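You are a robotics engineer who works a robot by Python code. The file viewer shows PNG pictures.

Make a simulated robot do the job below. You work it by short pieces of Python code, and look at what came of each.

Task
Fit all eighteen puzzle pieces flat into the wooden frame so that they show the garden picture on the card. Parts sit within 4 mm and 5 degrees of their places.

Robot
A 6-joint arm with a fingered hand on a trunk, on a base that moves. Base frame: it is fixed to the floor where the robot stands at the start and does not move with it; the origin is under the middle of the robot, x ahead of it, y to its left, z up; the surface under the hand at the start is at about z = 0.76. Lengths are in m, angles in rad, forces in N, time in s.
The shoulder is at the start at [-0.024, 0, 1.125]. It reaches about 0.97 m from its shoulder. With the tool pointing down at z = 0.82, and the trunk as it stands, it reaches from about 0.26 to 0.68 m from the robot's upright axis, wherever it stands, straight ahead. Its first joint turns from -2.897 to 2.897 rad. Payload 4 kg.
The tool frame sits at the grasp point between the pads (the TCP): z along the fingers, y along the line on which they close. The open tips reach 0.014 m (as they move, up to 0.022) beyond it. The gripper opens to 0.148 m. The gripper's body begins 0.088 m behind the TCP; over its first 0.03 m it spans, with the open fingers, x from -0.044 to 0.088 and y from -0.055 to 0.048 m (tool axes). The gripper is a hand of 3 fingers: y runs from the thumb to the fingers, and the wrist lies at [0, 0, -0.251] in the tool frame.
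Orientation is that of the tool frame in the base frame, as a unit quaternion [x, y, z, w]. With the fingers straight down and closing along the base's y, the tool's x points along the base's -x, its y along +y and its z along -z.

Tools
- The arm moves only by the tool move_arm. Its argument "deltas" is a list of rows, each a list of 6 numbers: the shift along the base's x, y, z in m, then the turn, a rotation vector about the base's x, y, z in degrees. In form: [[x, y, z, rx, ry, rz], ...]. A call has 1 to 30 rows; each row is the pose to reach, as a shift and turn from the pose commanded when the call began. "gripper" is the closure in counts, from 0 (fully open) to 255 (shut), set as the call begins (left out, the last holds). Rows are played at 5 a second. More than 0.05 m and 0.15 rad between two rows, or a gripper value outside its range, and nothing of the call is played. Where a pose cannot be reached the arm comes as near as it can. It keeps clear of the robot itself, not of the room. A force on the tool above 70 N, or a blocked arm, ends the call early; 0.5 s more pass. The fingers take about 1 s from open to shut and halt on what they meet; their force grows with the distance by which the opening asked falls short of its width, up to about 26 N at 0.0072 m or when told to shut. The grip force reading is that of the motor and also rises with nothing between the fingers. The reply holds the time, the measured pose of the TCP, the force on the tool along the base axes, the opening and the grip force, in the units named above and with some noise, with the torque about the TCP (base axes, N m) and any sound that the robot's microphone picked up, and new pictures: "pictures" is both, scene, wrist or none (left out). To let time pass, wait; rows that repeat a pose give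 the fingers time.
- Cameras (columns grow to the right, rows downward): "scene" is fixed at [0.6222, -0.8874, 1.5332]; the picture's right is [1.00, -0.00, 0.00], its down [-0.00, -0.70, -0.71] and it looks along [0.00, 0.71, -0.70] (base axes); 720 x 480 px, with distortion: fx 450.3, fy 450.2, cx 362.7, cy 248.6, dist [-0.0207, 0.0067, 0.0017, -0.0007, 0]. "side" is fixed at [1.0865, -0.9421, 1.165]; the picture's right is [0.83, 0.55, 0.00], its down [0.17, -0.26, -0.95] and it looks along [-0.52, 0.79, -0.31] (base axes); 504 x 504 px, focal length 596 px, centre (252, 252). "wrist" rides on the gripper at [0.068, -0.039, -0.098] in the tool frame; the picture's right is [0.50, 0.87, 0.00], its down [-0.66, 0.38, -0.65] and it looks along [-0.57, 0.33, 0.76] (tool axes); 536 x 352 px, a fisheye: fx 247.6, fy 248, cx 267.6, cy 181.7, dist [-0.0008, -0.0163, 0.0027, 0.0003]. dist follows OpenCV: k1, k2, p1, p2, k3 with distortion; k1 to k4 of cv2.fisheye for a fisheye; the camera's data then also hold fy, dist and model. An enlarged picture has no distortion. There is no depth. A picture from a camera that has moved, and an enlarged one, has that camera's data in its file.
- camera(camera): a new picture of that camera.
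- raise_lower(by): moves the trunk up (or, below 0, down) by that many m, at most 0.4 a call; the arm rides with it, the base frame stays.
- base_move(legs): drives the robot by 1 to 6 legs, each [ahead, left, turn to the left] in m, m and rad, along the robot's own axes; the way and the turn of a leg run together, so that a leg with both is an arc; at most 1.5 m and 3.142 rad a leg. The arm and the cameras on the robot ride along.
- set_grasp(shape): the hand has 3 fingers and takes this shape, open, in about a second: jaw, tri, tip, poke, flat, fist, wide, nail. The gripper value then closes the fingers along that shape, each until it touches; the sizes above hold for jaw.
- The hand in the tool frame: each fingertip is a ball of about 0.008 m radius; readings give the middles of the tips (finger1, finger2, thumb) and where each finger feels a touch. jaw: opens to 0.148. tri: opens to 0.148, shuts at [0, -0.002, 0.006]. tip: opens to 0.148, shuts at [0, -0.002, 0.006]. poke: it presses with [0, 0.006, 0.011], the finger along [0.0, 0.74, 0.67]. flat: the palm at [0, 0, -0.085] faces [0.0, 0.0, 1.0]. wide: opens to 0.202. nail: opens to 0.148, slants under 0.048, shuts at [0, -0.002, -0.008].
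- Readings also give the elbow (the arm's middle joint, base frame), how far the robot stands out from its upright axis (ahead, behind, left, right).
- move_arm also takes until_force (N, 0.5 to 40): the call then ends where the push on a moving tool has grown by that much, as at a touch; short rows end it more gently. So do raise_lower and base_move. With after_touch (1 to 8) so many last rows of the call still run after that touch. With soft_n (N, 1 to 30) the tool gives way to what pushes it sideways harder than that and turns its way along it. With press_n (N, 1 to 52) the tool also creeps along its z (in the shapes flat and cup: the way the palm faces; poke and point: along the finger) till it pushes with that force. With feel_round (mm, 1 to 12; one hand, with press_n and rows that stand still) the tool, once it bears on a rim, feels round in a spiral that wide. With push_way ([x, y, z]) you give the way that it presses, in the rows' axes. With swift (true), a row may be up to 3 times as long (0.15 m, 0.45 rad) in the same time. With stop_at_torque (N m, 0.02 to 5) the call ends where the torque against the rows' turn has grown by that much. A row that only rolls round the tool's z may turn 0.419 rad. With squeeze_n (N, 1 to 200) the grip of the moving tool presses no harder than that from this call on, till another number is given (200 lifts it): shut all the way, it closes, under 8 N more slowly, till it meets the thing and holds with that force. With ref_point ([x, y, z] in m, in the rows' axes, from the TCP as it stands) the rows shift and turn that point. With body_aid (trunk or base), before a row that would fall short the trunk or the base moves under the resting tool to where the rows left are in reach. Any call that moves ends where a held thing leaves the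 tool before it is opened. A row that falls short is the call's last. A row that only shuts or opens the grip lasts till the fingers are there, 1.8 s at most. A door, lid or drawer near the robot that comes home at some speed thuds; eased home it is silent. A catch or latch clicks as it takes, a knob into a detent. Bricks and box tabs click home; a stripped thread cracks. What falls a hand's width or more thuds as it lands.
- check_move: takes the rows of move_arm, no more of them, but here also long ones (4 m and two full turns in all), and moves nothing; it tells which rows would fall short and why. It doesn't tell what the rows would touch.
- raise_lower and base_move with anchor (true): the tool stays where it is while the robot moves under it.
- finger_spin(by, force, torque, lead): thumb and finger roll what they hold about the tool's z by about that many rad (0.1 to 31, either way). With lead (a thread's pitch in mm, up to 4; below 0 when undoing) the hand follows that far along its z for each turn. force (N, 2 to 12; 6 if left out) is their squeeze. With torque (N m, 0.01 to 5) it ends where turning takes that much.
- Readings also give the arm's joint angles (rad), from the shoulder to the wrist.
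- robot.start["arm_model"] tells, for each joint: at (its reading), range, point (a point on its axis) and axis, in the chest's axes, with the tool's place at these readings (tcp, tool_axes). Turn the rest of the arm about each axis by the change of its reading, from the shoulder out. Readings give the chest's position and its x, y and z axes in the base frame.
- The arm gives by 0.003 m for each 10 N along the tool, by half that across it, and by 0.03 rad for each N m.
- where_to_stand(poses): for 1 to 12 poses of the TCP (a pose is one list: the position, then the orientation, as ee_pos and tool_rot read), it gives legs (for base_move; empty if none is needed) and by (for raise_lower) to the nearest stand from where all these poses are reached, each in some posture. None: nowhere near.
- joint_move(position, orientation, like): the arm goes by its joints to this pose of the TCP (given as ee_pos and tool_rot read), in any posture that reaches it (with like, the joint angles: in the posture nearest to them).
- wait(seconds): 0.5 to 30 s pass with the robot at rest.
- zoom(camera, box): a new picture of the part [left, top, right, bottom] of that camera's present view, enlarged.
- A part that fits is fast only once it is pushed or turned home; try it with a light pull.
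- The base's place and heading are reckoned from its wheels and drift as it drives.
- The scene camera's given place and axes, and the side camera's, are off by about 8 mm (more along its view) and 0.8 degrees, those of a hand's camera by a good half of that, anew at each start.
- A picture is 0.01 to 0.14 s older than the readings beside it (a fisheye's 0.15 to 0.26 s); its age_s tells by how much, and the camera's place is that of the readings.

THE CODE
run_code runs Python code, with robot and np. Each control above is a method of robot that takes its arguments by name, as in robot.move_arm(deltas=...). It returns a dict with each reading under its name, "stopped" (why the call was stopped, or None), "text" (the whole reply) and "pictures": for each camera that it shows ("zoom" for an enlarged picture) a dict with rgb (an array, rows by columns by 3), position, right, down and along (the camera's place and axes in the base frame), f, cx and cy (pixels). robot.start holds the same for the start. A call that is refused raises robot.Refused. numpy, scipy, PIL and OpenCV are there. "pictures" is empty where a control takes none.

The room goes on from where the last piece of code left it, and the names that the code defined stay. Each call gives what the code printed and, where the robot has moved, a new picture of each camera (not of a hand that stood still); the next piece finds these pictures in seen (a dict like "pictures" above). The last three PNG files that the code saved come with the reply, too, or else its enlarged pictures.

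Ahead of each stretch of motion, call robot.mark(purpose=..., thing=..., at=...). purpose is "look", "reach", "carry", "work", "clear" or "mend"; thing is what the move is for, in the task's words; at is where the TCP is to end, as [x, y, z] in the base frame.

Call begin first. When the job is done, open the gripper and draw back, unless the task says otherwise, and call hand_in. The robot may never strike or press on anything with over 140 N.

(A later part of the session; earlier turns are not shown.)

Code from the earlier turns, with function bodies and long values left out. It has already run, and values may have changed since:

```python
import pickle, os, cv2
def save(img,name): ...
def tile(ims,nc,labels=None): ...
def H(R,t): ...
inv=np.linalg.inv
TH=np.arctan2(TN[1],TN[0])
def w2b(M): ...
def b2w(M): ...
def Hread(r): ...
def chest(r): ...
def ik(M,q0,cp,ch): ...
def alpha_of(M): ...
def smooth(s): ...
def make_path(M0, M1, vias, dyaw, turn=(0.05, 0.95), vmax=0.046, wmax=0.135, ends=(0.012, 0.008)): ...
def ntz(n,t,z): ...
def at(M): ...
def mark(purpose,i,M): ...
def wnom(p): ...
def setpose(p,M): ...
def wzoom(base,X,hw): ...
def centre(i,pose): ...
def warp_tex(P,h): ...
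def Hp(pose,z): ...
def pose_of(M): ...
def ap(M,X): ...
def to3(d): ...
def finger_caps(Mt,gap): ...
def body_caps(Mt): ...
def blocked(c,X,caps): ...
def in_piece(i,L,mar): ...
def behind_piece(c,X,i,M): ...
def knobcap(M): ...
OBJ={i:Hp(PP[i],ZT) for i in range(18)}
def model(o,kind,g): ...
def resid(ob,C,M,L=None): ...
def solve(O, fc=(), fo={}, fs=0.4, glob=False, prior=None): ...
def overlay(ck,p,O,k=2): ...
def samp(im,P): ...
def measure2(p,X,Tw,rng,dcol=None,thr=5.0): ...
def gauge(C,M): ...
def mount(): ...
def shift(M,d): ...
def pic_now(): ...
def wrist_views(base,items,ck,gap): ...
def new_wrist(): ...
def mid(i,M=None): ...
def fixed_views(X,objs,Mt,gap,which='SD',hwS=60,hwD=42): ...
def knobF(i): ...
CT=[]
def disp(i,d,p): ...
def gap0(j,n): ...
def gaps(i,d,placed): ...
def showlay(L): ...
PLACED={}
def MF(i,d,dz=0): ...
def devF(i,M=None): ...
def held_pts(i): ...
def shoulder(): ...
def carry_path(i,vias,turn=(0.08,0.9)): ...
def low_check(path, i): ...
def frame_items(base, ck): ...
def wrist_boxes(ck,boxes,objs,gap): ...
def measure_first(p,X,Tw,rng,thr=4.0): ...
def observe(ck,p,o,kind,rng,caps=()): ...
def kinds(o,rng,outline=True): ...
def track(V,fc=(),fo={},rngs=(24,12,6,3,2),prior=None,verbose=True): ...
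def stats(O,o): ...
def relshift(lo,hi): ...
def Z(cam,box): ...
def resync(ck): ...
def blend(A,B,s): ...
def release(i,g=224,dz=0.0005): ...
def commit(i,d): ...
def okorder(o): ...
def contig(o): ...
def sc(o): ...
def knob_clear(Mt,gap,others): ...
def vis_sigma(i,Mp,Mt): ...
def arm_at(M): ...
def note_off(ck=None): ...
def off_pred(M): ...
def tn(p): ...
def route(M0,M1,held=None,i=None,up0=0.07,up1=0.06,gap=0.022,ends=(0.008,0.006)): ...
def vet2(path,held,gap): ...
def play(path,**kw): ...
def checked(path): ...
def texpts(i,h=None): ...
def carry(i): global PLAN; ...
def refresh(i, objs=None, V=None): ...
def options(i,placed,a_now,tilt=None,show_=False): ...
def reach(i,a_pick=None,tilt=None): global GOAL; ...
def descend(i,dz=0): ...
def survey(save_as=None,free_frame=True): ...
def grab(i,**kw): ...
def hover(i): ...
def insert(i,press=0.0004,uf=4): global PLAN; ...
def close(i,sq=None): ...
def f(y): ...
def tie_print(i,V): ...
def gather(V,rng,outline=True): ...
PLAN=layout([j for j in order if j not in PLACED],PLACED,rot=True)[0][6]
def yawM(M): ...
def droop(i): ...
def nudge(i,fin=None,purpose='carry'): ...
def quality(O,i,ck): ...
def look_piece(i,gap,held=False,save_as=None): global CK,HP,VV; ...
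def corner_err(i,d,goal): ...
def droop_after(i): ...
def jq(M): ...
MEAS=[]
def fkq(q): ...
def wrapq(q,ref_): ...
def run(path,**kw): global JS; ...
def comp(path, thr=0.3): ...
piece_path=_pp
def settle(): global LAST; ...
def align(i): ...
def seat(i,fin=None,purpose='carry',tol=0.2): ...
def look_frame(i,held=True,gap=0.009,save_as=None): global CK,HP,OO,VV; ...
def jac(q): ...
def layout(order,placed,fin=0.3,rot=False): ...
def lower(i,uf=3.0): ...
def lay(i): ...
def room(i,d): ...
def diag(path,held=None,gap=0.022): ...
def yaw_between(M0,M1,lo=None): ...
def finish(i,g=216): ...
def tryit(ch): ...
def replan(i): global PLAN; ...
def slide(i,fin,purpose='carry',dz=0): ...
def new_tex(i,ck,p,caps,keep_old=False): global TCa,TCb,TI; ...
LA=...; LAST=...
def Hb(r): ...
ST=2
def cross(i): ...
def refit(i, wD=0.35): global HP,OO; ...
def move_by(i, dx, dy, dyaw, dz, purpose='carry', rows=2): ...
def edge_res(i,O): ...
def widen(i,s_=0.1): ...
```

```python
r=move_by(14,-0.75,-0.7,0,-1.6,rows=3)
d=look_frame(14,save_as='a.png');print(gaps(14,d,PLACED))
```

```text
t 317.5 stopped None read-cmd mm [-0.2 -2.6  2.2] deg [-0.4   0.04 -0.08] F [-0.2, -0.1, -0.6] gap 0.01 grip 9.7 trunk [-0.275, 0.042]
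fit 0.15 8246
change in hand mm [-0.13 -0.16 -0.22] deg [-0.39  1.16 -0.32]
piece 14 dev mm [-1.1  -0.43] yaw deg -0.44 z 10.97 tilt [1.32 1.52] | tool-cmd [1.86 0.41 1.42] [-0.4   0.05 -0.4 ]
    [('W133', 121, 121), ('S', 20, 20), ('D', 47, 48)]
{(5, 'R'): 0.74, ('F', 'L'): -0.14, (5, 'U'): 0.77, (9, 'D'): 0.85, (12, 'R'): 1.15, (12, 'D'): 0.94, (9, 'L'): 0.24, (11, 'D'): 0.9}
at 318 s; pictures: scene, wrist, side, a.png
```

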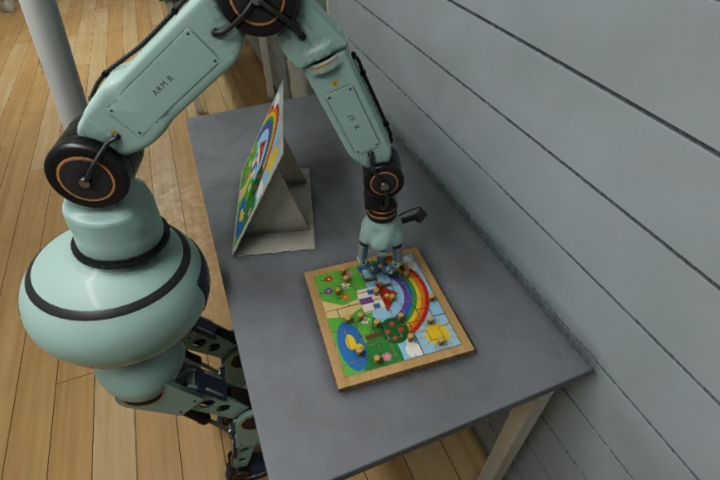

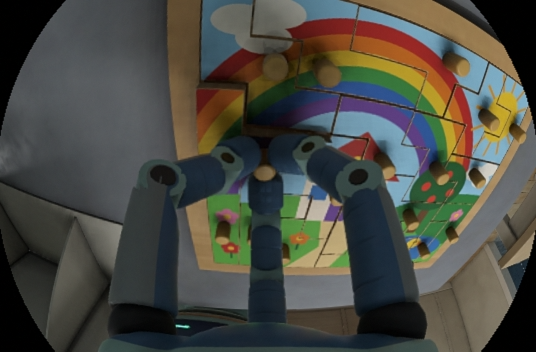

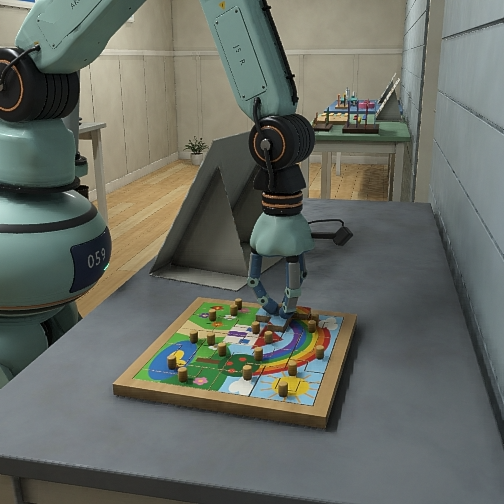

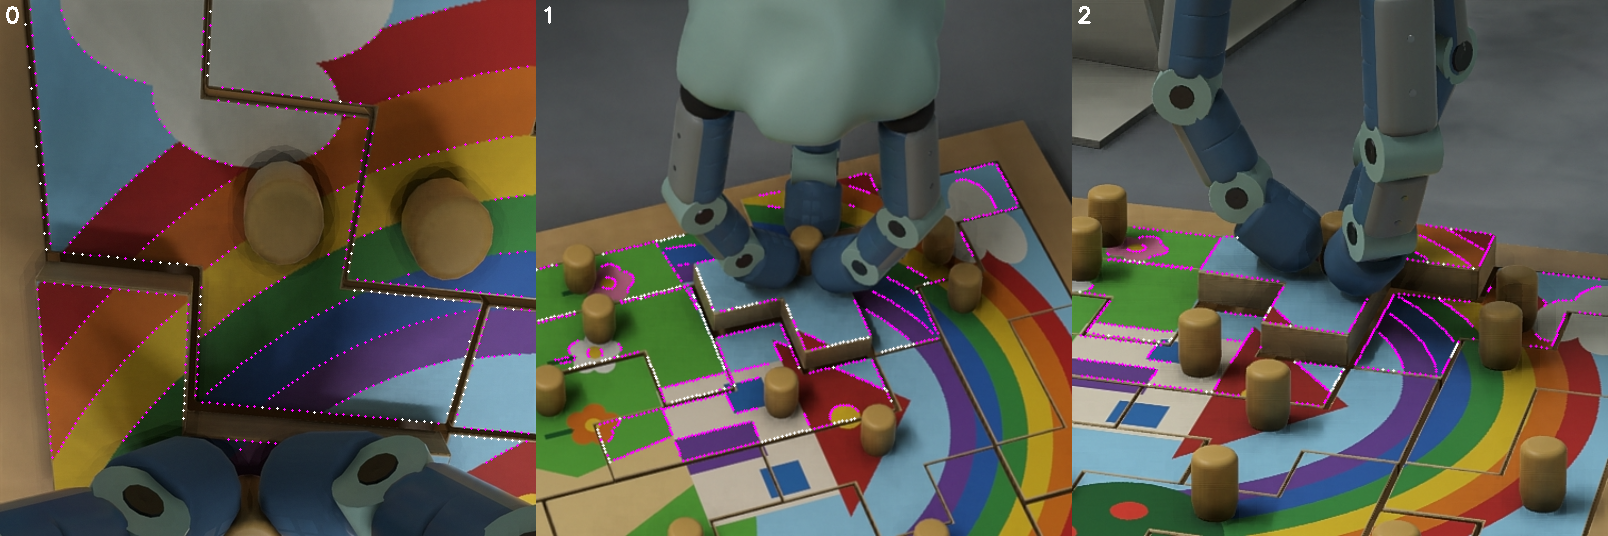

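```python
def under(i):
    Fi=inv(OBJ['F']);M=Fi@OBJ[i];out={}
    for ii,j,p,n in CT:
        if ii!=i or not(j=='F' or j in PLACED):continue
        L=np.r_[(p-knobF(i))*1e-3,-0.01];X=ap(M,L[None])[0]*1000;g_=gap0(j,n)+(n@disp(j,PLACED[j],p) if j in PLACED else 0)-n@(X[:2]-p)
        out.setdefault((j,tuple(int(v) for v in n)),[]).append('%.2f@%.1f'%(g_,X[2]))
    for k,v in out.items():print(k,v)
under(14)
```

```text
(5, (1, 0)) ['1.12@0.9', '0.98@0.2']
('F', (-1, 0)) ['0.02@0.8', '-0.17@1.5', '-0.17@1.5', '-0.36@2.2']
(5, (0, 1)) ['1.20@0.2', '1.04@0.8', '1.35@0.3', '1.19@0.9', '1.51@-0.3', '1.35@0.3']
(9, (0, -1)) ['0.80@2.2', '0.60@1.6']
(12, (1, 0)) ['1.44@0.4', '1.39@-0.3', '1.48@1.7', '1.43@1.0']
(12, (0, -1)) ['0.73@1.0', '0.67@0.4']
(9, (-1, 0)) ['0.21@1.6', '0.02@2.3']
(11, (0, -1)) ['0.80@2.3', '0.65@1.7']
at 318 s; pictures: none, as the robot has not moved
```

```python
st0=ST;prev=None
for m in MEAS:
    if m['st']!=2 and m['i'] not in(11,12,5,7):continue
    ST=m['st'];cp,ch=chest(LAST if m['st']==2 else LA)
    def J(B):
        v=B[:2,3]-cp[:2];az=np.arctan2(v[1],v[0])-0.369
        return ik(B,[-az,0.9,0,1.4,0,0.8,((az-(np.radians(alpha_of(B)-210)+TH-0.369)-1.556)+np.pi)%(2*np.pi)-np.pi],cp,ch)[0]
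    qc=J(m['cmd']);qm=J(w2b(m['tool']))
    if prev and prev[0]==m['i']:
        dc=(qc-prev[1])[[0,1,3,4,5,6]]*1000;dm=(qm-prev[2])[[0,1,3,4,5,6]]*1000
        if np.abs(dc).max()>0.01:print(m['i'],'cmd',dc.round(1),'meas',dm.round(1),'err',((qm-qc)[[0,1,3,4,5,6]]*1000).round(1))
    else:print(m['i'],'arrive err',((qm-qc)[[0,1,3,4,5,6]]*1000).round(1))
    prev=(m['i'],qc,qm)
ST=st0
```

```text
7 arrive err [  3.1   0.5 -10.2   5.7   8.2  -1.1]
7 cmd [ -2.4   7.    1.7   2.3  -8.7 -10.5] meas [ -2.8   7.3   3.3   3.  -10.7  -9.6] err [ 2.8  0.8 -8.6  6.4  6.2 -0.2]
7 cmd [ -0.4  24.4 -10.4   4.7 -13.7  -2. ] meas [ -0.9  23.8 -10.8   4.4 -13.2  -4.3] err [ 2.3  0.1 -8.9  6.1  6.8 -2.4]
7 cmd [ 0.  -0.1  0.  -0.   0.1  0. ] meas [-0.  -0.2  0.3  0.   0.2 -0.1] err [ 2.3  0.  -8.6  6.2  6.9 -2.5]
5 arrive err [ -1.6   1.3  -6.4 -10.6   2.8   8.8]
5 cmd [  3.   20.8 -35.8   9.   40.9 -10.6] meas [  5.2  19.7 -31.8  19.2  33.6 -19.2] err [ 0.6  0.2 -2.4 -0.4 -4.6  0.1]
5 cmd [ -1.9  22.4  -8.    1.1 -14.3 -20.2] meas [ -1.7  22.8 -14.6  -2.   -2.8 -11.1] err [ 0.9  0.6 -9.  -3.5  6.9  9.2]
5 cmd [-0.4  2.  -1.3  0.4 -0.9  9.6] meas [ 0.   2.7  0.3  1.  -2.9 -0.9] err [ 1.3  1.3 -7.4 -2.9  4.8 -1.2]
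5 cmd [-0.3  0.7 -1.7  0.2  0.8 13.1] meas [-0.   1.7 -4.2  0.3  2.3  9.6] err [  1.6   2.3 -10.   -2.8   6.3  -4.7]
5 cmd [ 0.  -0.6  0.2 -0.1  0.4  0. ] meas [ 0.  -0.6  1.6  0.2 -1.1  7.3] err [ 1.6  2.3 -8.5 -2.6  4.8  2.6]
11 arrive err [ 2.9 -0.  -3.9  3.3  3.  -0.5]
11 cmd [ -0.2   6.8  -1.6   1.5  -5.2 -13.2] meas [ -0.5   5.9  -1.2   1.2  -4.9 -15.5] err [ 2.6 -0.9 -3.5  3.   3.4 -2.8]
11 cmd [ -0.5  26.   -3.    8.6 -22.7  -6.9] meas [  0.6  25.9  -6.2   7.1 -18.6  -8.1] err [ 3.7 -1.  -6.6  1.6  7.5 -4. ]
11 cmd [-1.2 -1.   3.8  0.8 -2.9 -2.5] meas [-2.6 -0.6  5.4  1.2 -6.2  0.8] err [ 2.3 -0.6 -5.1  2.   4.1 -0.7]
11 cmd [ 0.4 -5.4  1.5 -1.5  3.9  1.3] meas [ 0.4 -3.2  0.3 -0.9  3.8  0.8] err [ 2.4  1.6 -6.2  2.6  4.  -1.2]
12 arrive err [ 0.6 -0.9 -2.9  0.7 -1.3 -0.2]
12 cmd [-0.7  7.5 -3.7  0.7 -3.8  9.2] meas [-1.   8.7 -5.7  0.4 -3.1  9. ] err [ 0.4  0.3 -4.8  0.4 -0.7 -0.4]
12 cmd [ -1.1  22.8  -4.8   4.  -17.9  -0.1] meas [ -0.8  20.3  -3.    3.5 -16.3   5.2] err [ 0.7 -2.2 -3.1 -0.1  0.9  4.9]
12 cmd [ 0.  -0.3  0.1 -0.   0.2  0. ] meas [ 0.1  0.6  0.4  0.3 -1.3 -0.4] err [ 0.7 -1.2 -2.8  0.3 -0.6  4.5]
4 arrive err [ -1.9   2.7 -10.9  -4.8   7.8  10.7]
4 cmd [ 0.2  5.5 -2.6  0.3 -2.8 -3.3] meas [-0.4  4.6 -1.3  0.3 -3.5 -0.1] err [-2.5  1.8 -9.5 -4.9  7.1 13.9]
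4 cmd [ 0.9  1.2 -1.4  0.3  0.3  8.5] meas [ 1.6  2.8 -1.9  0.6 -0.7  6.4] err [ -1.7   3.5 -10.   -4.6   6.1  11.8]
4 cmd [ -1.8  20.3  -6.5   1.6 -13.8  -0.6] meas [ -2.4  17.8  -4.7   1.1 -13.4   0.7] err [-2.3  1.1 -8.2 -5.1  6.6 13.1]
13 arrive err [-1.6  0.1 -5.9 -2.3  1.2  5.5]
13 cmd [  0.8   5.5   0.8   0.3  -6.4 -28.9] meas [  1.3   5.8   1.8   0.4  -7.8 -25.6] err [-1.1  0.3 -4.9 -2.1 -0.2  8.8]
13 cmd [-0.2  2.6 -2.3  0.1 -0.2  6.2] meas [-0.  -0.2  0.1 -0.  -0.   0.2] err [-0.9 -2.4 -2.4 -2.2 -0.   2.8]
13 cmd [ -0.3   2.9  -0.6  -0.   -2.3 -11.7] meas [-0.2  4.5 -1.2  0.2 -2.9 -6.5] err [-0.8 -0.8 -3.  -1.9 -0.6  7.9]
13 cmd [ -1.1  20.2  -6.7   1.1 -13.5  -0.4] meas [ -1.8  19.   -6.9   1.  -12.2  -1.7] err [-1.5 -1.9 -3.2 -2.   0.7  6.6]
14 arrive err [ -4.3  -0.1  -4.9 -19.5   5.6  28.7]
14 cmd [  2.9   8.9  -5.    2.2  -3.6 -14.6] meas [  4.8   7.4  -7.4   1.6   0.1 -15.1] err [ -2.4  -1.6  -7.3 -20.2   9.3  28.2]
14 cmd [-1.4  2.6  2.1  0.8 -4.8  0.5] meas [-2.9  3.7  2.  -0.1 -5.5  2.8] err [ -3.9  -0.5  -7.4 -21.1   8.5  30.5]
at 318 s; pictures: none, as the robot has not moved
```

```python
r=move_by(14,0.4,0.1,0.35,-0.6,rows=3)
d=look_frame(14,save_as='a.png');under(14)
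```

```text
t 318.3 stopped None read-cmd mm [ 0.2 -2.3  1.9] deg [-0.05  0.02 -0.32] F [-0.1, -1.2, -0.7] gap 0.01 grip 10.2 trunk [-0.275, 0.042]
fit 0.15 8175
change in hand mm [0.05 0.28 0.87] deg [ 0.01 -0.18 -0.03]
piece 14 dev mm [ 0.11 -0.37] yaw deg 0.03 z 10.79 tilt [1.6  1.38] | tool-cmd [ 1.75 -0.55  0.96] [ 0.09  0.04 -0.26]
    [('W134', 118, 120), ('S', 19, 24), ('D', 45, 47)]
(5, (1, 0)) ['0.05@0.8', '0.11@0.2']
('F', (-1, 0)) ['0.88@1.0', '0.90@1.6', '0.90@1.6', '0.92@2.2']
(5, (0, 1)) ['1.21@0.2', '1.26@0.9', '1.16@0.1', '1.21@0.8', '1.11@-0.6', '1.16@0.1']
(9, (0, -1)) ['0.58@2.2', '0.57@1.5']
(12, (1, 0)) ['0.16@0.0', '0.32@-0.6', '-0.01@1.4', '0.15@0.7']
(12, (0, -1)) ['0.92@0.7', '1.06@0.0']
(9, (-1, 0)) ['1.51@1.5', '1.52@2.1']
(11, (0, -1)) ['0.78@2.1', '0.83@1.4']
at 318 s; pictures: scene, wrist, side, a.png
```

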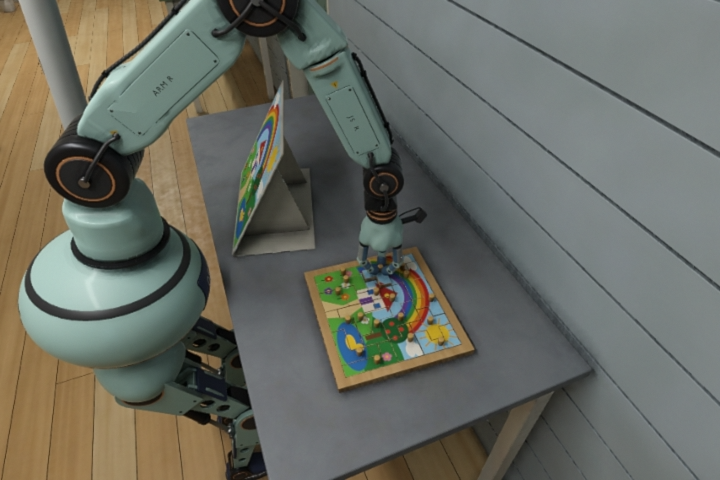

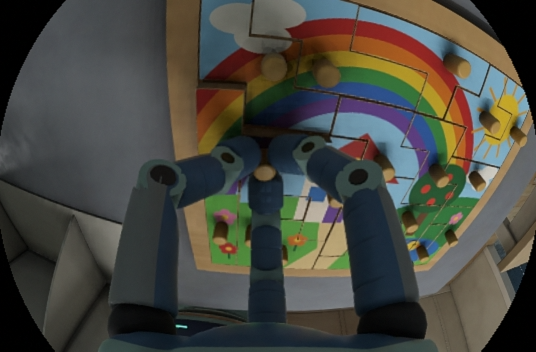

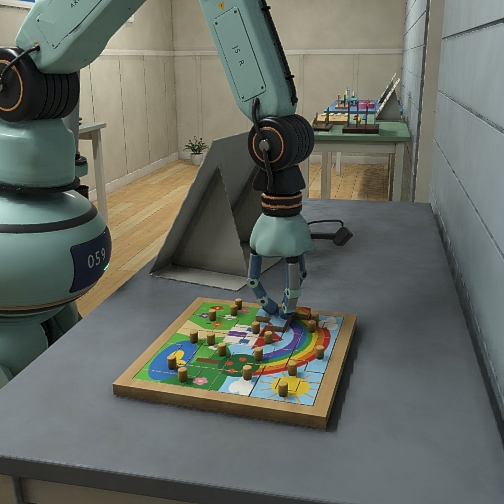

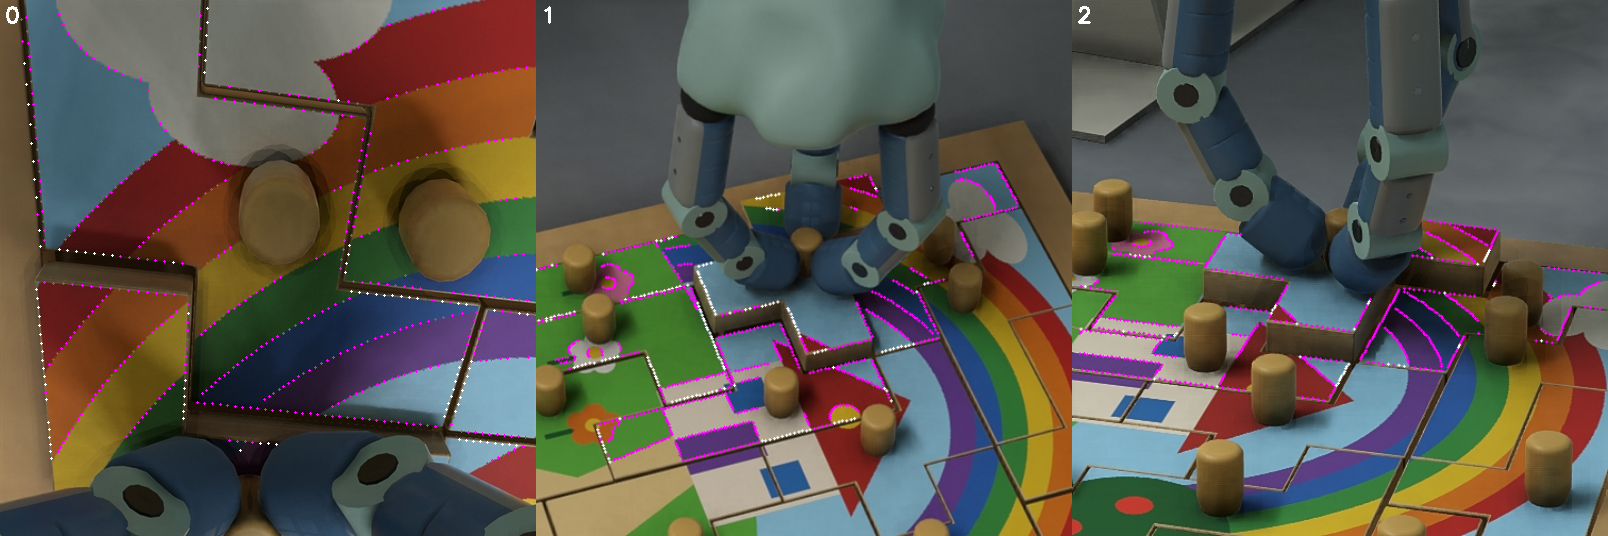

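```python
d=look_frame(14,save_as='a.png');under(14);cross(14)
```

```text
fit 0.15 8174
change in hand mm [-0. -0. -0.] deg [-0.01  0.01  0.  ]
piece 14 dev mm [ 0.11 -0.37] yaw deg 0.03 z 10.79 tilt [1.61 1.38] | tool-cmd [ 1.75 -0.54  0.96] [ 0.09  0.04 -0.26]
    [('W135', 119, 120), ('S', 19, 24), ('D', 45, 47)]
(5, (1, 0)) ['0.05@0.8', '0.12@0.2']
('F', (-1, 0)) ['0.87@1.0', '0.89@1.6', '0.89@1.6', '0.91@2.2']
(5, (0, 1)) ['1.22@0.2', '1.27@0.9', '1.16@0.1', '1.21@0.8', '1.11@-0.6', '1.16@0.1']
(9, (0, -1)) ['0.57@2.2', '0.57@1.5']
(12, (1, 0)) ['0.17@0.0', '0.33@-0.6', '-0.01@1.4', '0.15@0.7']
(12, (0, -1)) ['0.92@0.7', '1.06@0.0']
(9, (-1, 0)) ['1.51@1.5', '1.53@2.1']
(11, (0, -1)) ['0.78@2.1', '0.83@1.4']
wrist [-0.01 -0.83] 0.08 z 9.76 [1.45 1.55] [-1.78 -0.55 17.96] W135 tex n121 -0.00/0.06; W135 edge n131 0.01/0.15
fixed [-0.86 -0.5 ] -0.05 z 10.34 [1.75 1.5 ] [-1.82 -1.47 17.4 ] D tex n46 0.01/0.04; D edge n120 -0.01/0.29; S tex n25 0.02/0.05; S edge n94 -0.33/0.57
S+W [ 0.03 -0.7 ] 0.11 z 10.41 [0.77 1.66] [-1.64 -0.58 17.31] S tex n23 2.15/2.15; S edge n94 -0.57/0.92; W135 tex n122 0.00/0.13; W135 edge n131 0.07/0.21
D+W [ 0.13 -0.36] 0.05 z 10.75 [1.52 1.27] [-1.28 -0.63 16.97] D tex n45 0.10/0.10; D edge n120 -0.11/0.39; W135 tex n120 0.00/0.24; W135 edge n130 0.52/0.61
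at 318 s; pictures: a.png
```

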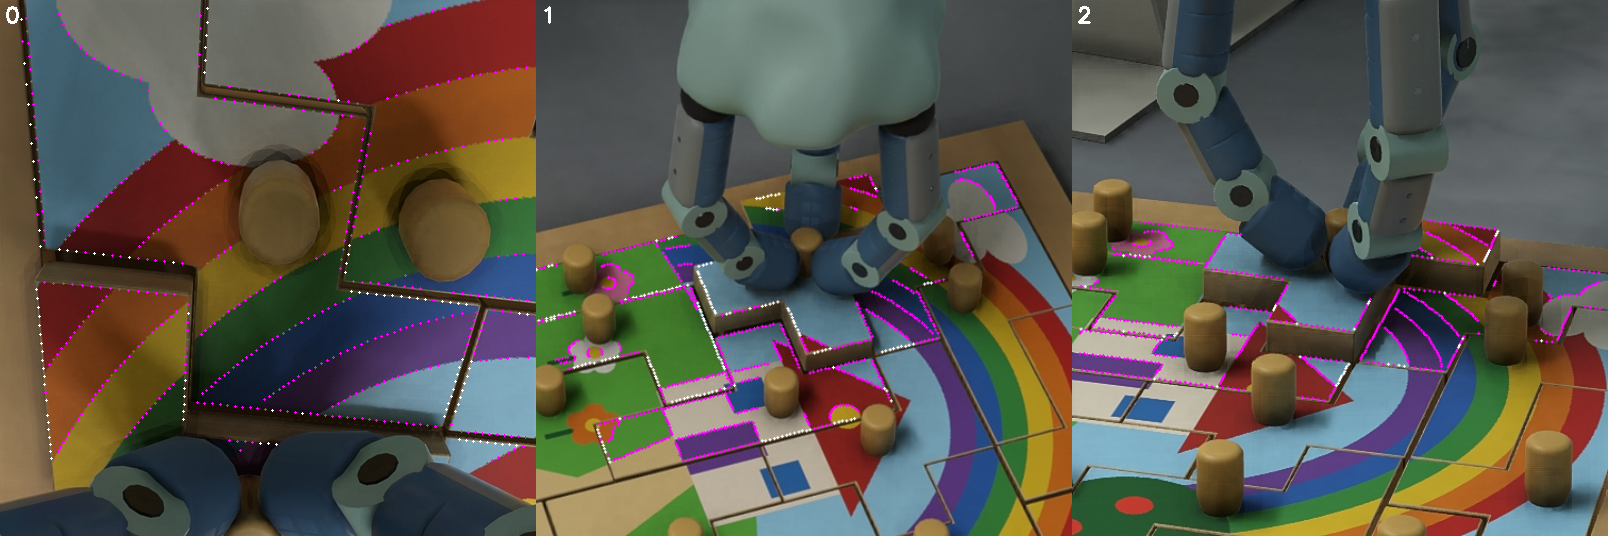

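```python
settle();d=look_frame(14,save_as='a.png');under(14);cross(14)
```

```text
fit 0.14 8219
change in hand mm [-0.05 -0.28 -0.85] deg [-0.    0.16  0.01]
piece 14 dev mm [-0.73 -0.39] yaw deg -0.13 z 10.43 tilt [1.63 1.4 ] | tool-cmd [1.78 0.31 1.46] [-0.06  0.02 -0.44]
    [('W136', 121, 121), ('S', 22, 22), ('D', 47, 48)]
(5, (1, 0)) ['0.87@0.5', '0.86@-0.1']
('F', (-1, 0)) ['0.14@0.6', '0.09@1.2', '0.09@1.2', '0.04@1.9']
(5, (0, 1)) ['1.21@-0.1', '1.18@0.6', '1.23@-0.2', '1.20@0.5', '1.26@-1.0', '1.23@-0.3']
(9, (0, -1)) ['0.65@1.9', '0.59@1.1']
(12, (1, 0)) ['1.06@-0.4', '1.15@-1.0', '0.95@1.0', '1.04@0.4']
(12, (0, -1)) ['0.85@0.4', '0.92@-0.3']
(9, (-1, 0)) ['0.59@1.1', '0.54@1.8']
(11, (0, -1)) ['0.78@1.8', '0.76@1.0']
wrist [-0.77 -0.54] -0.08 z 10.27 [1.28 1.57] [-1.77 -0.55 17.94] W136 tex n121 -0.02/0.07; W136 edge n131 0.02/0.14
fixed [-0.85 -0.44] 0.00 z 10.39 [1.75 1.53] [-1.7  -0.68 17.82] D tex n46 -0.01/0.03; D edge n120 0.03/0.30; S tex n22 0.07/0.09; S edge n93 -0.32/0.59
S+W [-0.73 -0.41] -0.13 z 10.39 [1.58 1.34] [-1.62 -0.58 17.82] S tex n22 0.18/0.18; S edge n94 -0.47/0.67; W136 tex n121 -0.01/0.08; W136 edge n131 0.19/0.24
D+W [-0.72 -0.39] -0.13 z 10.44 [1.6  1.41] [-1.61 -0.58 17.77] D tex n47 0.04/0.05; D edge n120 -0.09/0.32; W136 tex n121 0.00/0.09; W136 edge n131 0.21/0.24
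at 319 s; pictures: scene, wrist, side, a.png
```

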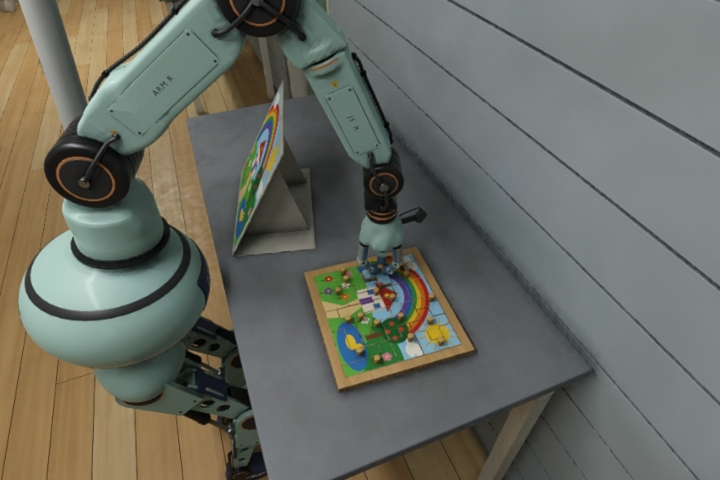

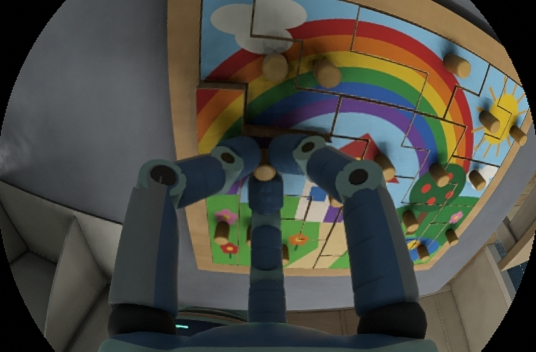

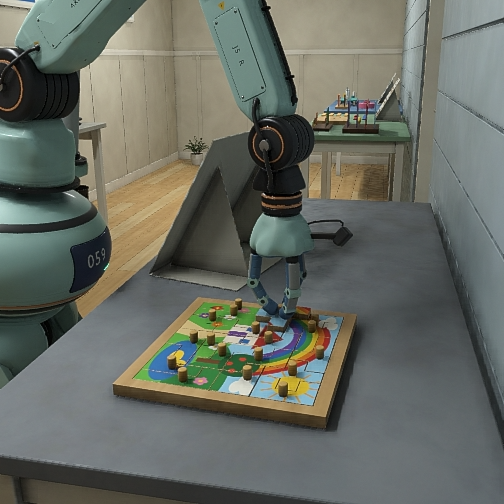

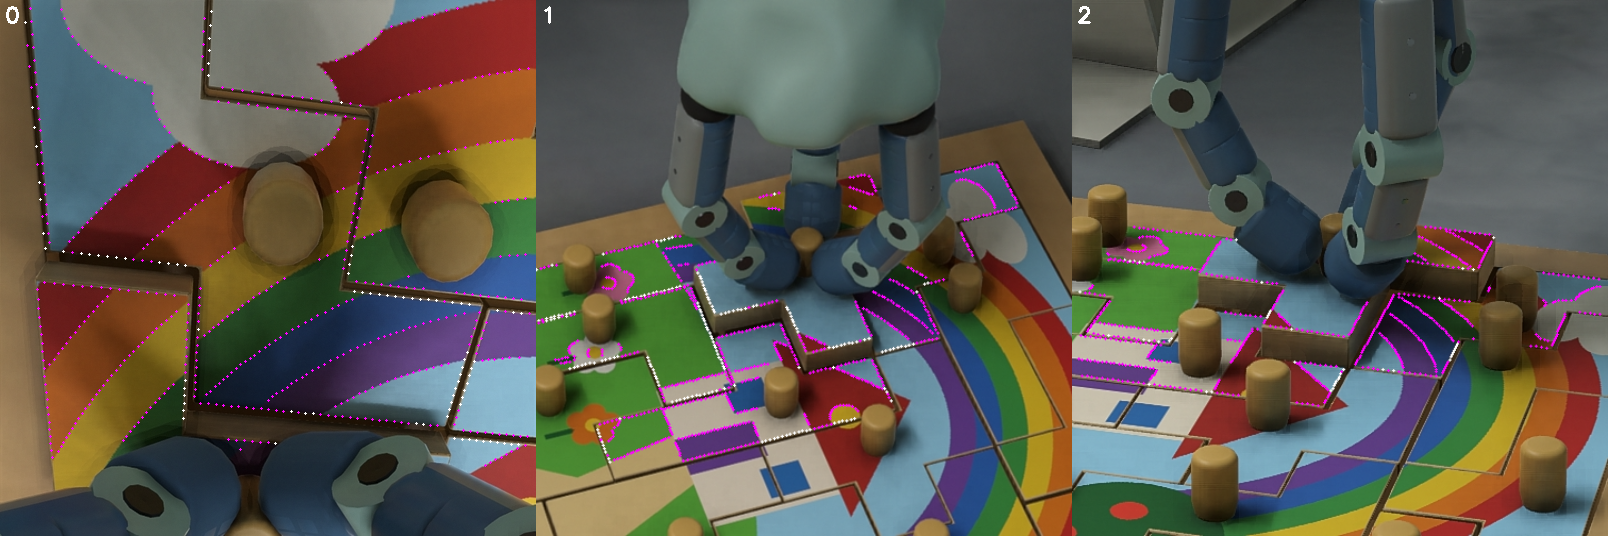

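```python
d,z,t=devF(14);a=d+[0.45,0,0.002];f_=d+[0.35,0,0.002]
poses=[MF(14,a,0.0102),MF(14,a,0.0092),MF(14,a,0.0076),MF(14,f_,0.0054),MF(14,f_,0.0031),MF(14,f_,0.0013),MF(14,f_,0.0005),MF(14,f_,0.0005)]
path=piece_path(14,poses[:3],level=0)+piece_path(14,poses[3:4],level=0.25)+piece_path(14,poses[4:],level=0.5)
mark('carry',14,path[-1]);r=run(path,until_force=3)
if r['stopped']:
    print(r['stopped']);CMD=w2b(H(path[-1][:3,:3],np.r_[path[-1][:2,3],b2w(Hread(r))[2,3]-0.0015]))
d=look_frame(14,save_as='a.png');under(14)
```

```text
t 320.6 stopped None read-cmd mm [-0.2 -2.2  2.5] deg [-0.22  0.05 -0.33] F [-0.8, -0.5, 0.1] gap 0.0099 grip 10.4 trunk [-0.275, 0.042]
fit 0.15 8245
change in hand mm [-0.03 -0.18 -0.61] deg [ 0.47 -0.28 -0.01]
piece 14 dev mm [-0.22 -0.28] yaw deg -0.06 z 0.53 tilt [0.31 0.43] | tool-cmd [2.09 0.35 2.09] [-0.32  0.13 -0.47]
    [('W137', 120, 120), ('S', 19, 19), ('D', 47, 48)]
(5, (1, 0)) ['0.18@-9.5', '0.18@-9.7']
('F', (-1, 0)) ['0.83@-9.6', '0.80@-9.4', '0.80@-9.4', '0.77@-9.2']
(5, (0, 1)) ['0.93@-9.7', '0.93@-9.6', '0.92@-9.6', '0.93@-9.5', '0.91@-9.8', '0.92@-9.6']
(9, (0, -1)) ['0.86@-9.2', '0.83@-9.3']
(12, (1, 0)) ['0.31@-9.6', '0.42@-9.8', '0.19@-9.3', '0.30@-9.4']
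(12, (0, -1)) ['1.15@-9.4', '1.27@-9.6']
(9, (-1, 0)) ['1.33@-9.3', '1.30@-9.1']
(11, (0, -1)) ['1.10@-9.1', '1.12@-9.2']
at 321 s; pictures: scene, wrist, side, a.png
```

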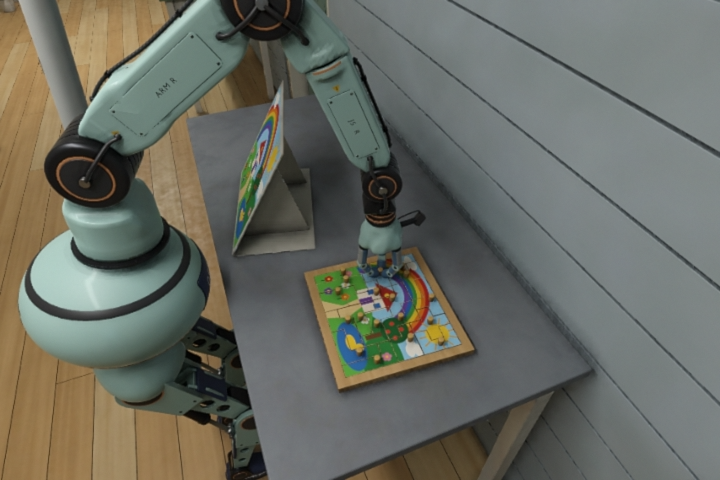

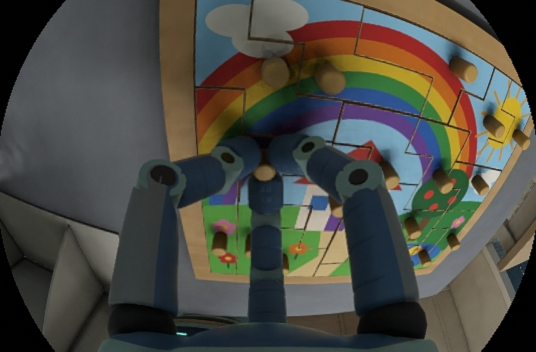

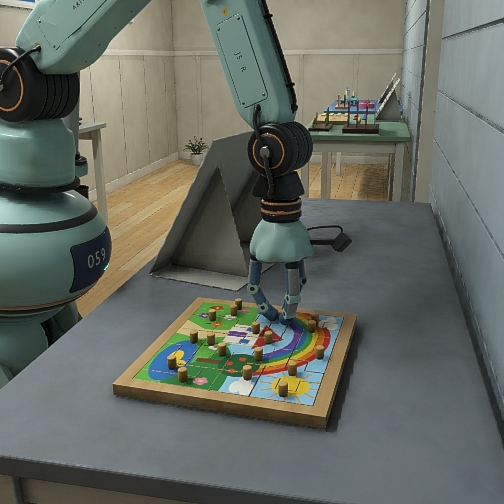

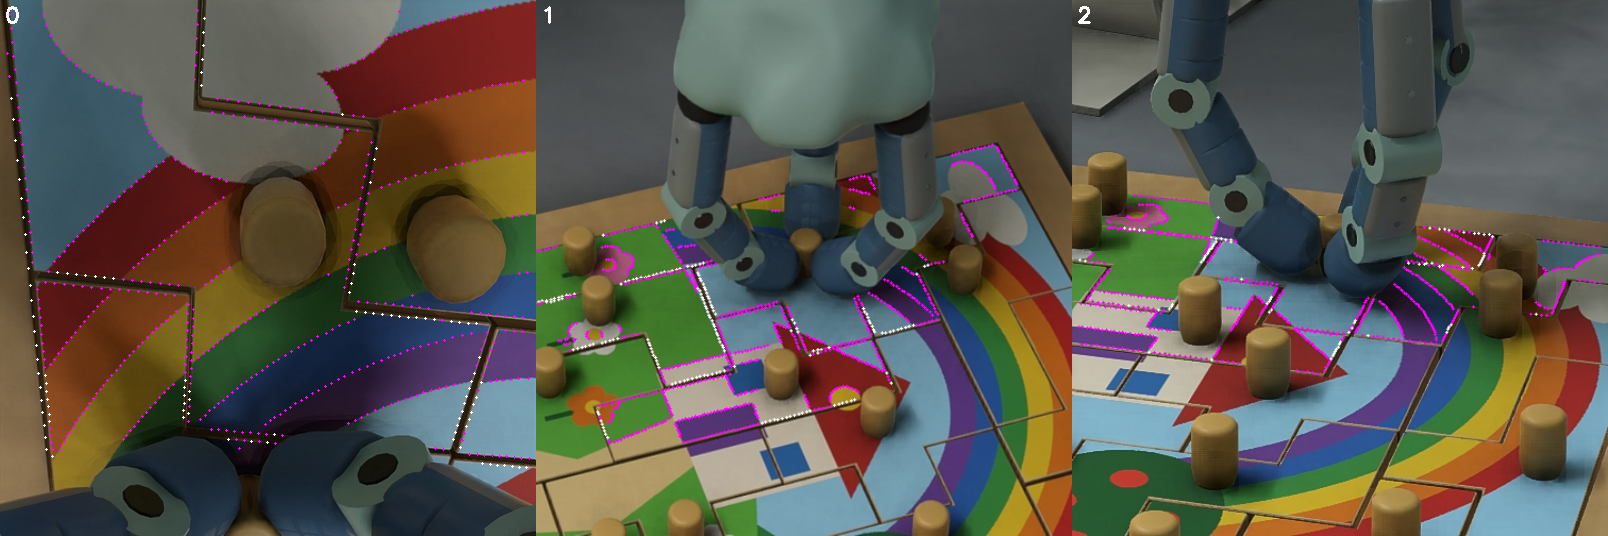

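```python
ok=finish(14)
if ok:
    M0=b2w(CMD);M1=H(M0[:3,:3],ntz(0.575,-0.42,0.95))
    path=make_path(M0,M1,[M0[:3,3]+[0,0,0.035],M0[:3,3]+[0,0,0.075]],0,ends=(0.008,0.012));print(len(path),[round(M[2,3],3) for M in path],vet2(path,None,0.022));checked(path)
    k=next(n for n,M in enumerate(path) if M[2,3]>0.845)+1
    robot.mark(purpose='clear',thing='the finished puzzle',at=at(M1))
    r=run(path[:k])
    if not r['stopped']: r=run(path[k:],gripper=0);settle();print(LAST['finger_gap'],LAST.get('touch'))
```

```text
t 321.8 stopped None read-cmd mm [-0.2 -2.2  2.5] deg [-0.22  0.05 -0.33] F [0.0, 0.0, -0.1] gap 0.0223 grip 0.0 trunk [-0.275, 0.042]
hp z 18.4 None
fit 0.15 8178
piece 14 dev mm [-0.31 -0.23] yaw deg -0.28 z 0.28 tilt [0.05 0.03] | tool-cmd [1.86 0.5  1.43] [-0.31  0.11 -0.49]
    [('W138', 114, 114), ('S', 47, 47), ('D', 41, 44)]
LAID 14 [-0.31 -0.23] -0.28 {(5, 'R'): 0.07, ('F', 'L'): 0.69, (5, 'U'): 0.66, (9, 'D'): 1.01, (12, 'R'): 0.37, (12, 'D'): 1.22, (9, 'L'): 1.03, (11, 'D'): 1.2}
7 [np.float64(0.806), np.float64(0.828), np.float64(0.858), np.float64(0.892), np.float64(0.918), np.float64(0.937), np.float64(0.95)] (np.True_, np.float64(0.15069997360166143), np.float64(0.15717729788819615))
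t 322.8 stopped None read-cmd mm [ 0.2 -2.9  1.9] deg [-0.22  0.05 -0.33] F [-0.2, 0.8, -0.2] gap 0.0221 grip 0.1 trunk [-0.275, 0.042]
t 324.0 stopped None read-cmd mm [-0.2 -2.8  2.3] deg [-0.22  0.05 -0.33] F [0.9, 0.1, 0.0] gap 0.1468 grip 0.0 trunk [-0.275, 0.042]
0.1463 None
at 324 s; pictures: scene, wrist, side, a.png
```

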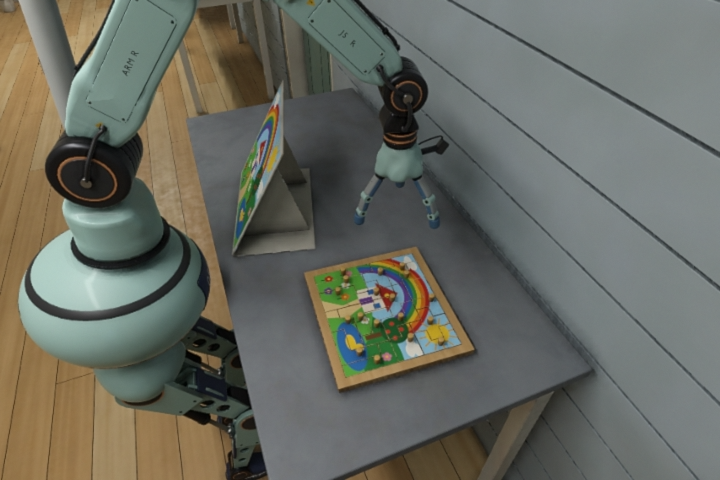

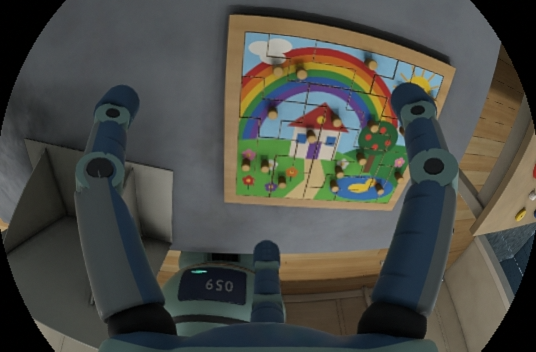

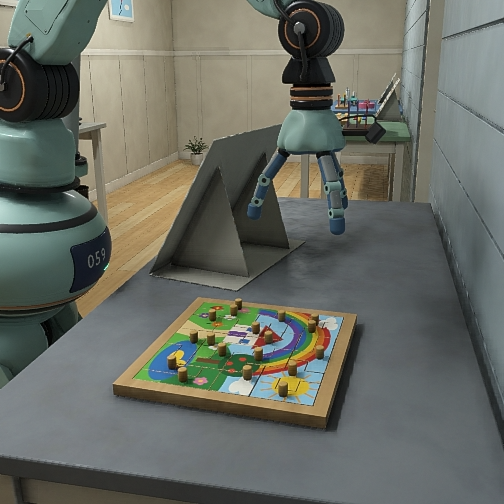

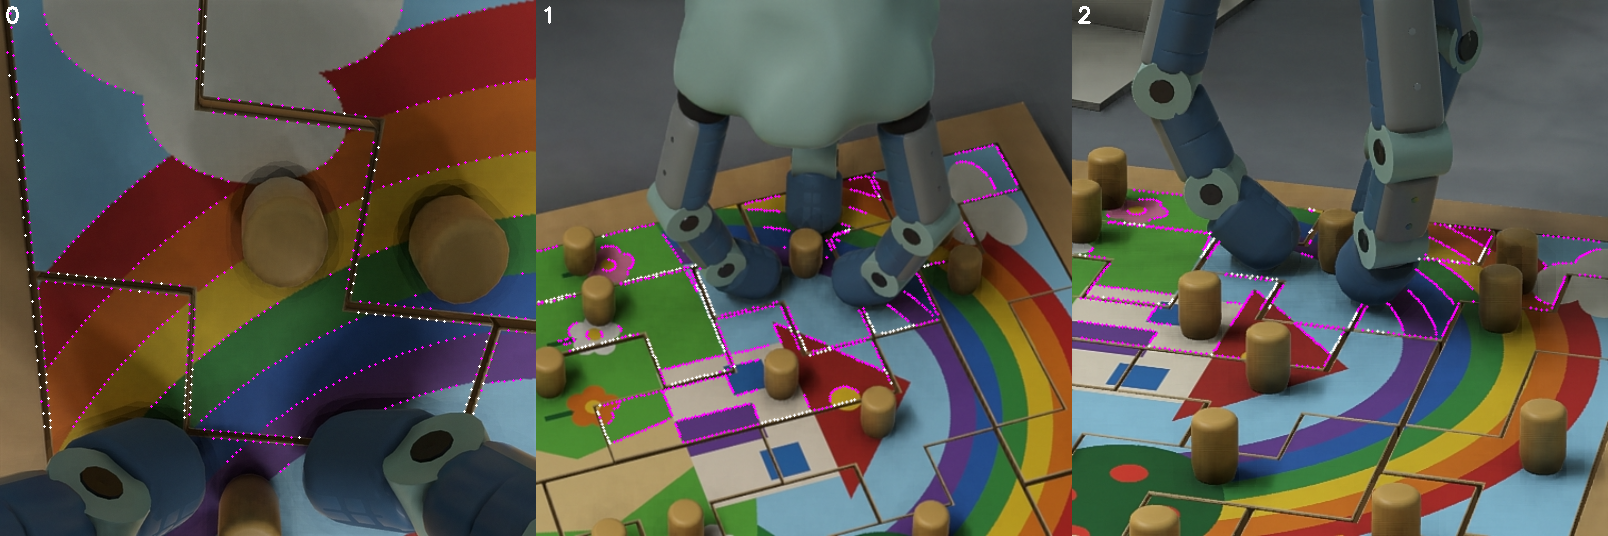

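```python
survey()
Mt=b2w(CMD);V=[]
for u,v in((-.075,-.065),(.075,-.065),(-.075,.065),(.075,.065),(0,0)): V+=fixed_views(ap(OBJ['F'],np.array([[u,v,0]]))[0],list(PLACED),Mt,0.14,hwS=63,hwD=50)
mx=np.zeros(4)
for j in range(18):
    keep=OBJ[j].copy();track([(a,b,[j],[]) for a,b,c,d in V],fo={j:range(6)},rngs=(3,2),verbose=False);d,z,t=devF(j);OBJ[j]=keep
    row=np.array([np.linalg.norm(d[:2]),abs(np.degrees(d[2])),abs(z-0.28),np.linalg.norm(t)]);mx=np.maximum(mx,row);print(j,row.round(2),end=' | ')
print('\nmax off mm, yaw deg, height mm, tilt deg',mx.round(2),len(PLACED))
save(Z('scene',[285,235,495,400])['rgb'],'a.png');save(Z('side',[105,220,365,480])['rgb'],'b.png')
save(tile([cv2.resize(Z('wrist',[215,0,455,240])['rgb'],(600,600)),cv2.resize(Z('scene',[180,80,360,260])['rgb'],(600,600))],2),'c.png')
```

```text
frame moved [-0.05 -0.04  0.06]
  3: 0.43 -0.65 0.14°  ;  2: 0.62 -0.32 0.14°  ;  6: 0.09 -0.88 -0.18°  ;  16: 0.14 -0.61 0.24°  ;  8: -0.09 -0.46 0.25°  ;  1: -0.32 -0.63 0.07°  ;  0: 0.20 -0.65 0.20°  ;  15: 0.09 0.01 0.35°  ;  7: 0.06 -0.37 0.11°  ;  5: -0.59 0.01 -0.06°  ;  17: -1.04 0.37 0.01°  ;  9: -0.95 -0.67 0.02°  ;  10: -0.31 -0.89 -0.04°  ;  11: -1.49 -0.94 -0.11°  ;  12: -0.62 -1.22 -0.32°  ;  4: 0.14 -0.21 -0.19°  ;  13: -1.04 0.18 0.32°  ;  14: -0.28 -0.17 -0.32°  ;
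0 [0.67 0.19 0.05 0.09] | 1 [0.71 0.08 0.01 0.05] | 2 [0.7  0.1  0.01 0.04] | 3 [0.79 0.13 0.04 0.12] | 4 [0.14 0.02 0.27 0.47] | 5 [0.55 0.09 0.04 0.06] | 6 [0.87 0.2  0.06 0.2 ] | 7 [0.38 0.1  0.02 0.02] | 8 [0.48 0.24 0.02 0.03] | 9 [1.17 0.02 0.01 0.2 ] | 10 [0.97 0.09 0.04 0.05] | 11 [1.78 0.11 0.06 0.14] | 12 [1.36 0.34 0.01 0.06] | 13 [1.1  0.32 0.14 0.28] | 14 [0.3  0.21 0.01 0.11] | 15 [0.05 0.32 0.06 0.17] | 16 [0.62 0.23 0.01 0.02] | 17 [1.19 0.   0.06 0.07] | 
max off mm, yaw deg, height mm, tilt deg [1.78 0.34 0.27 0.47] 18
at 324 s; pictures: a.png, b.png, c.png
```

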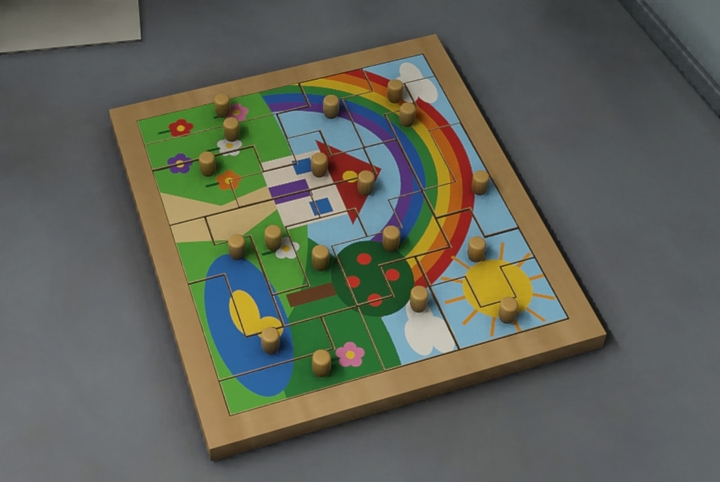

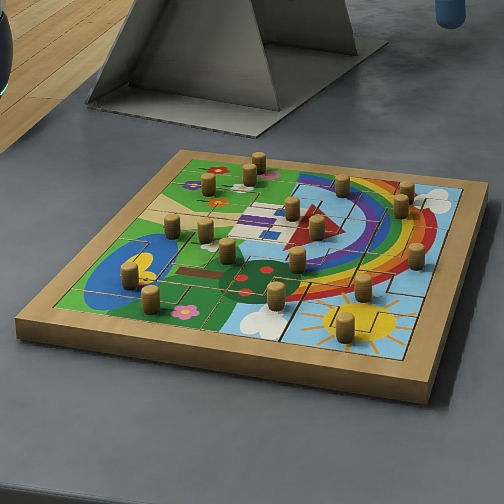

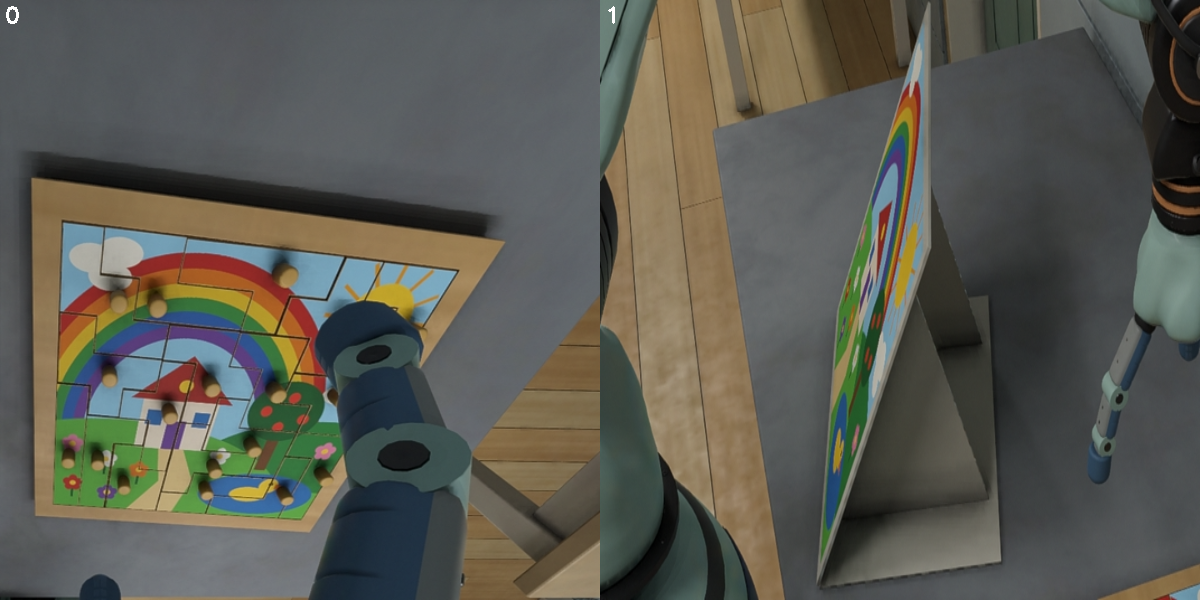

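Request:
hand_in()

```text
Handed in.
```

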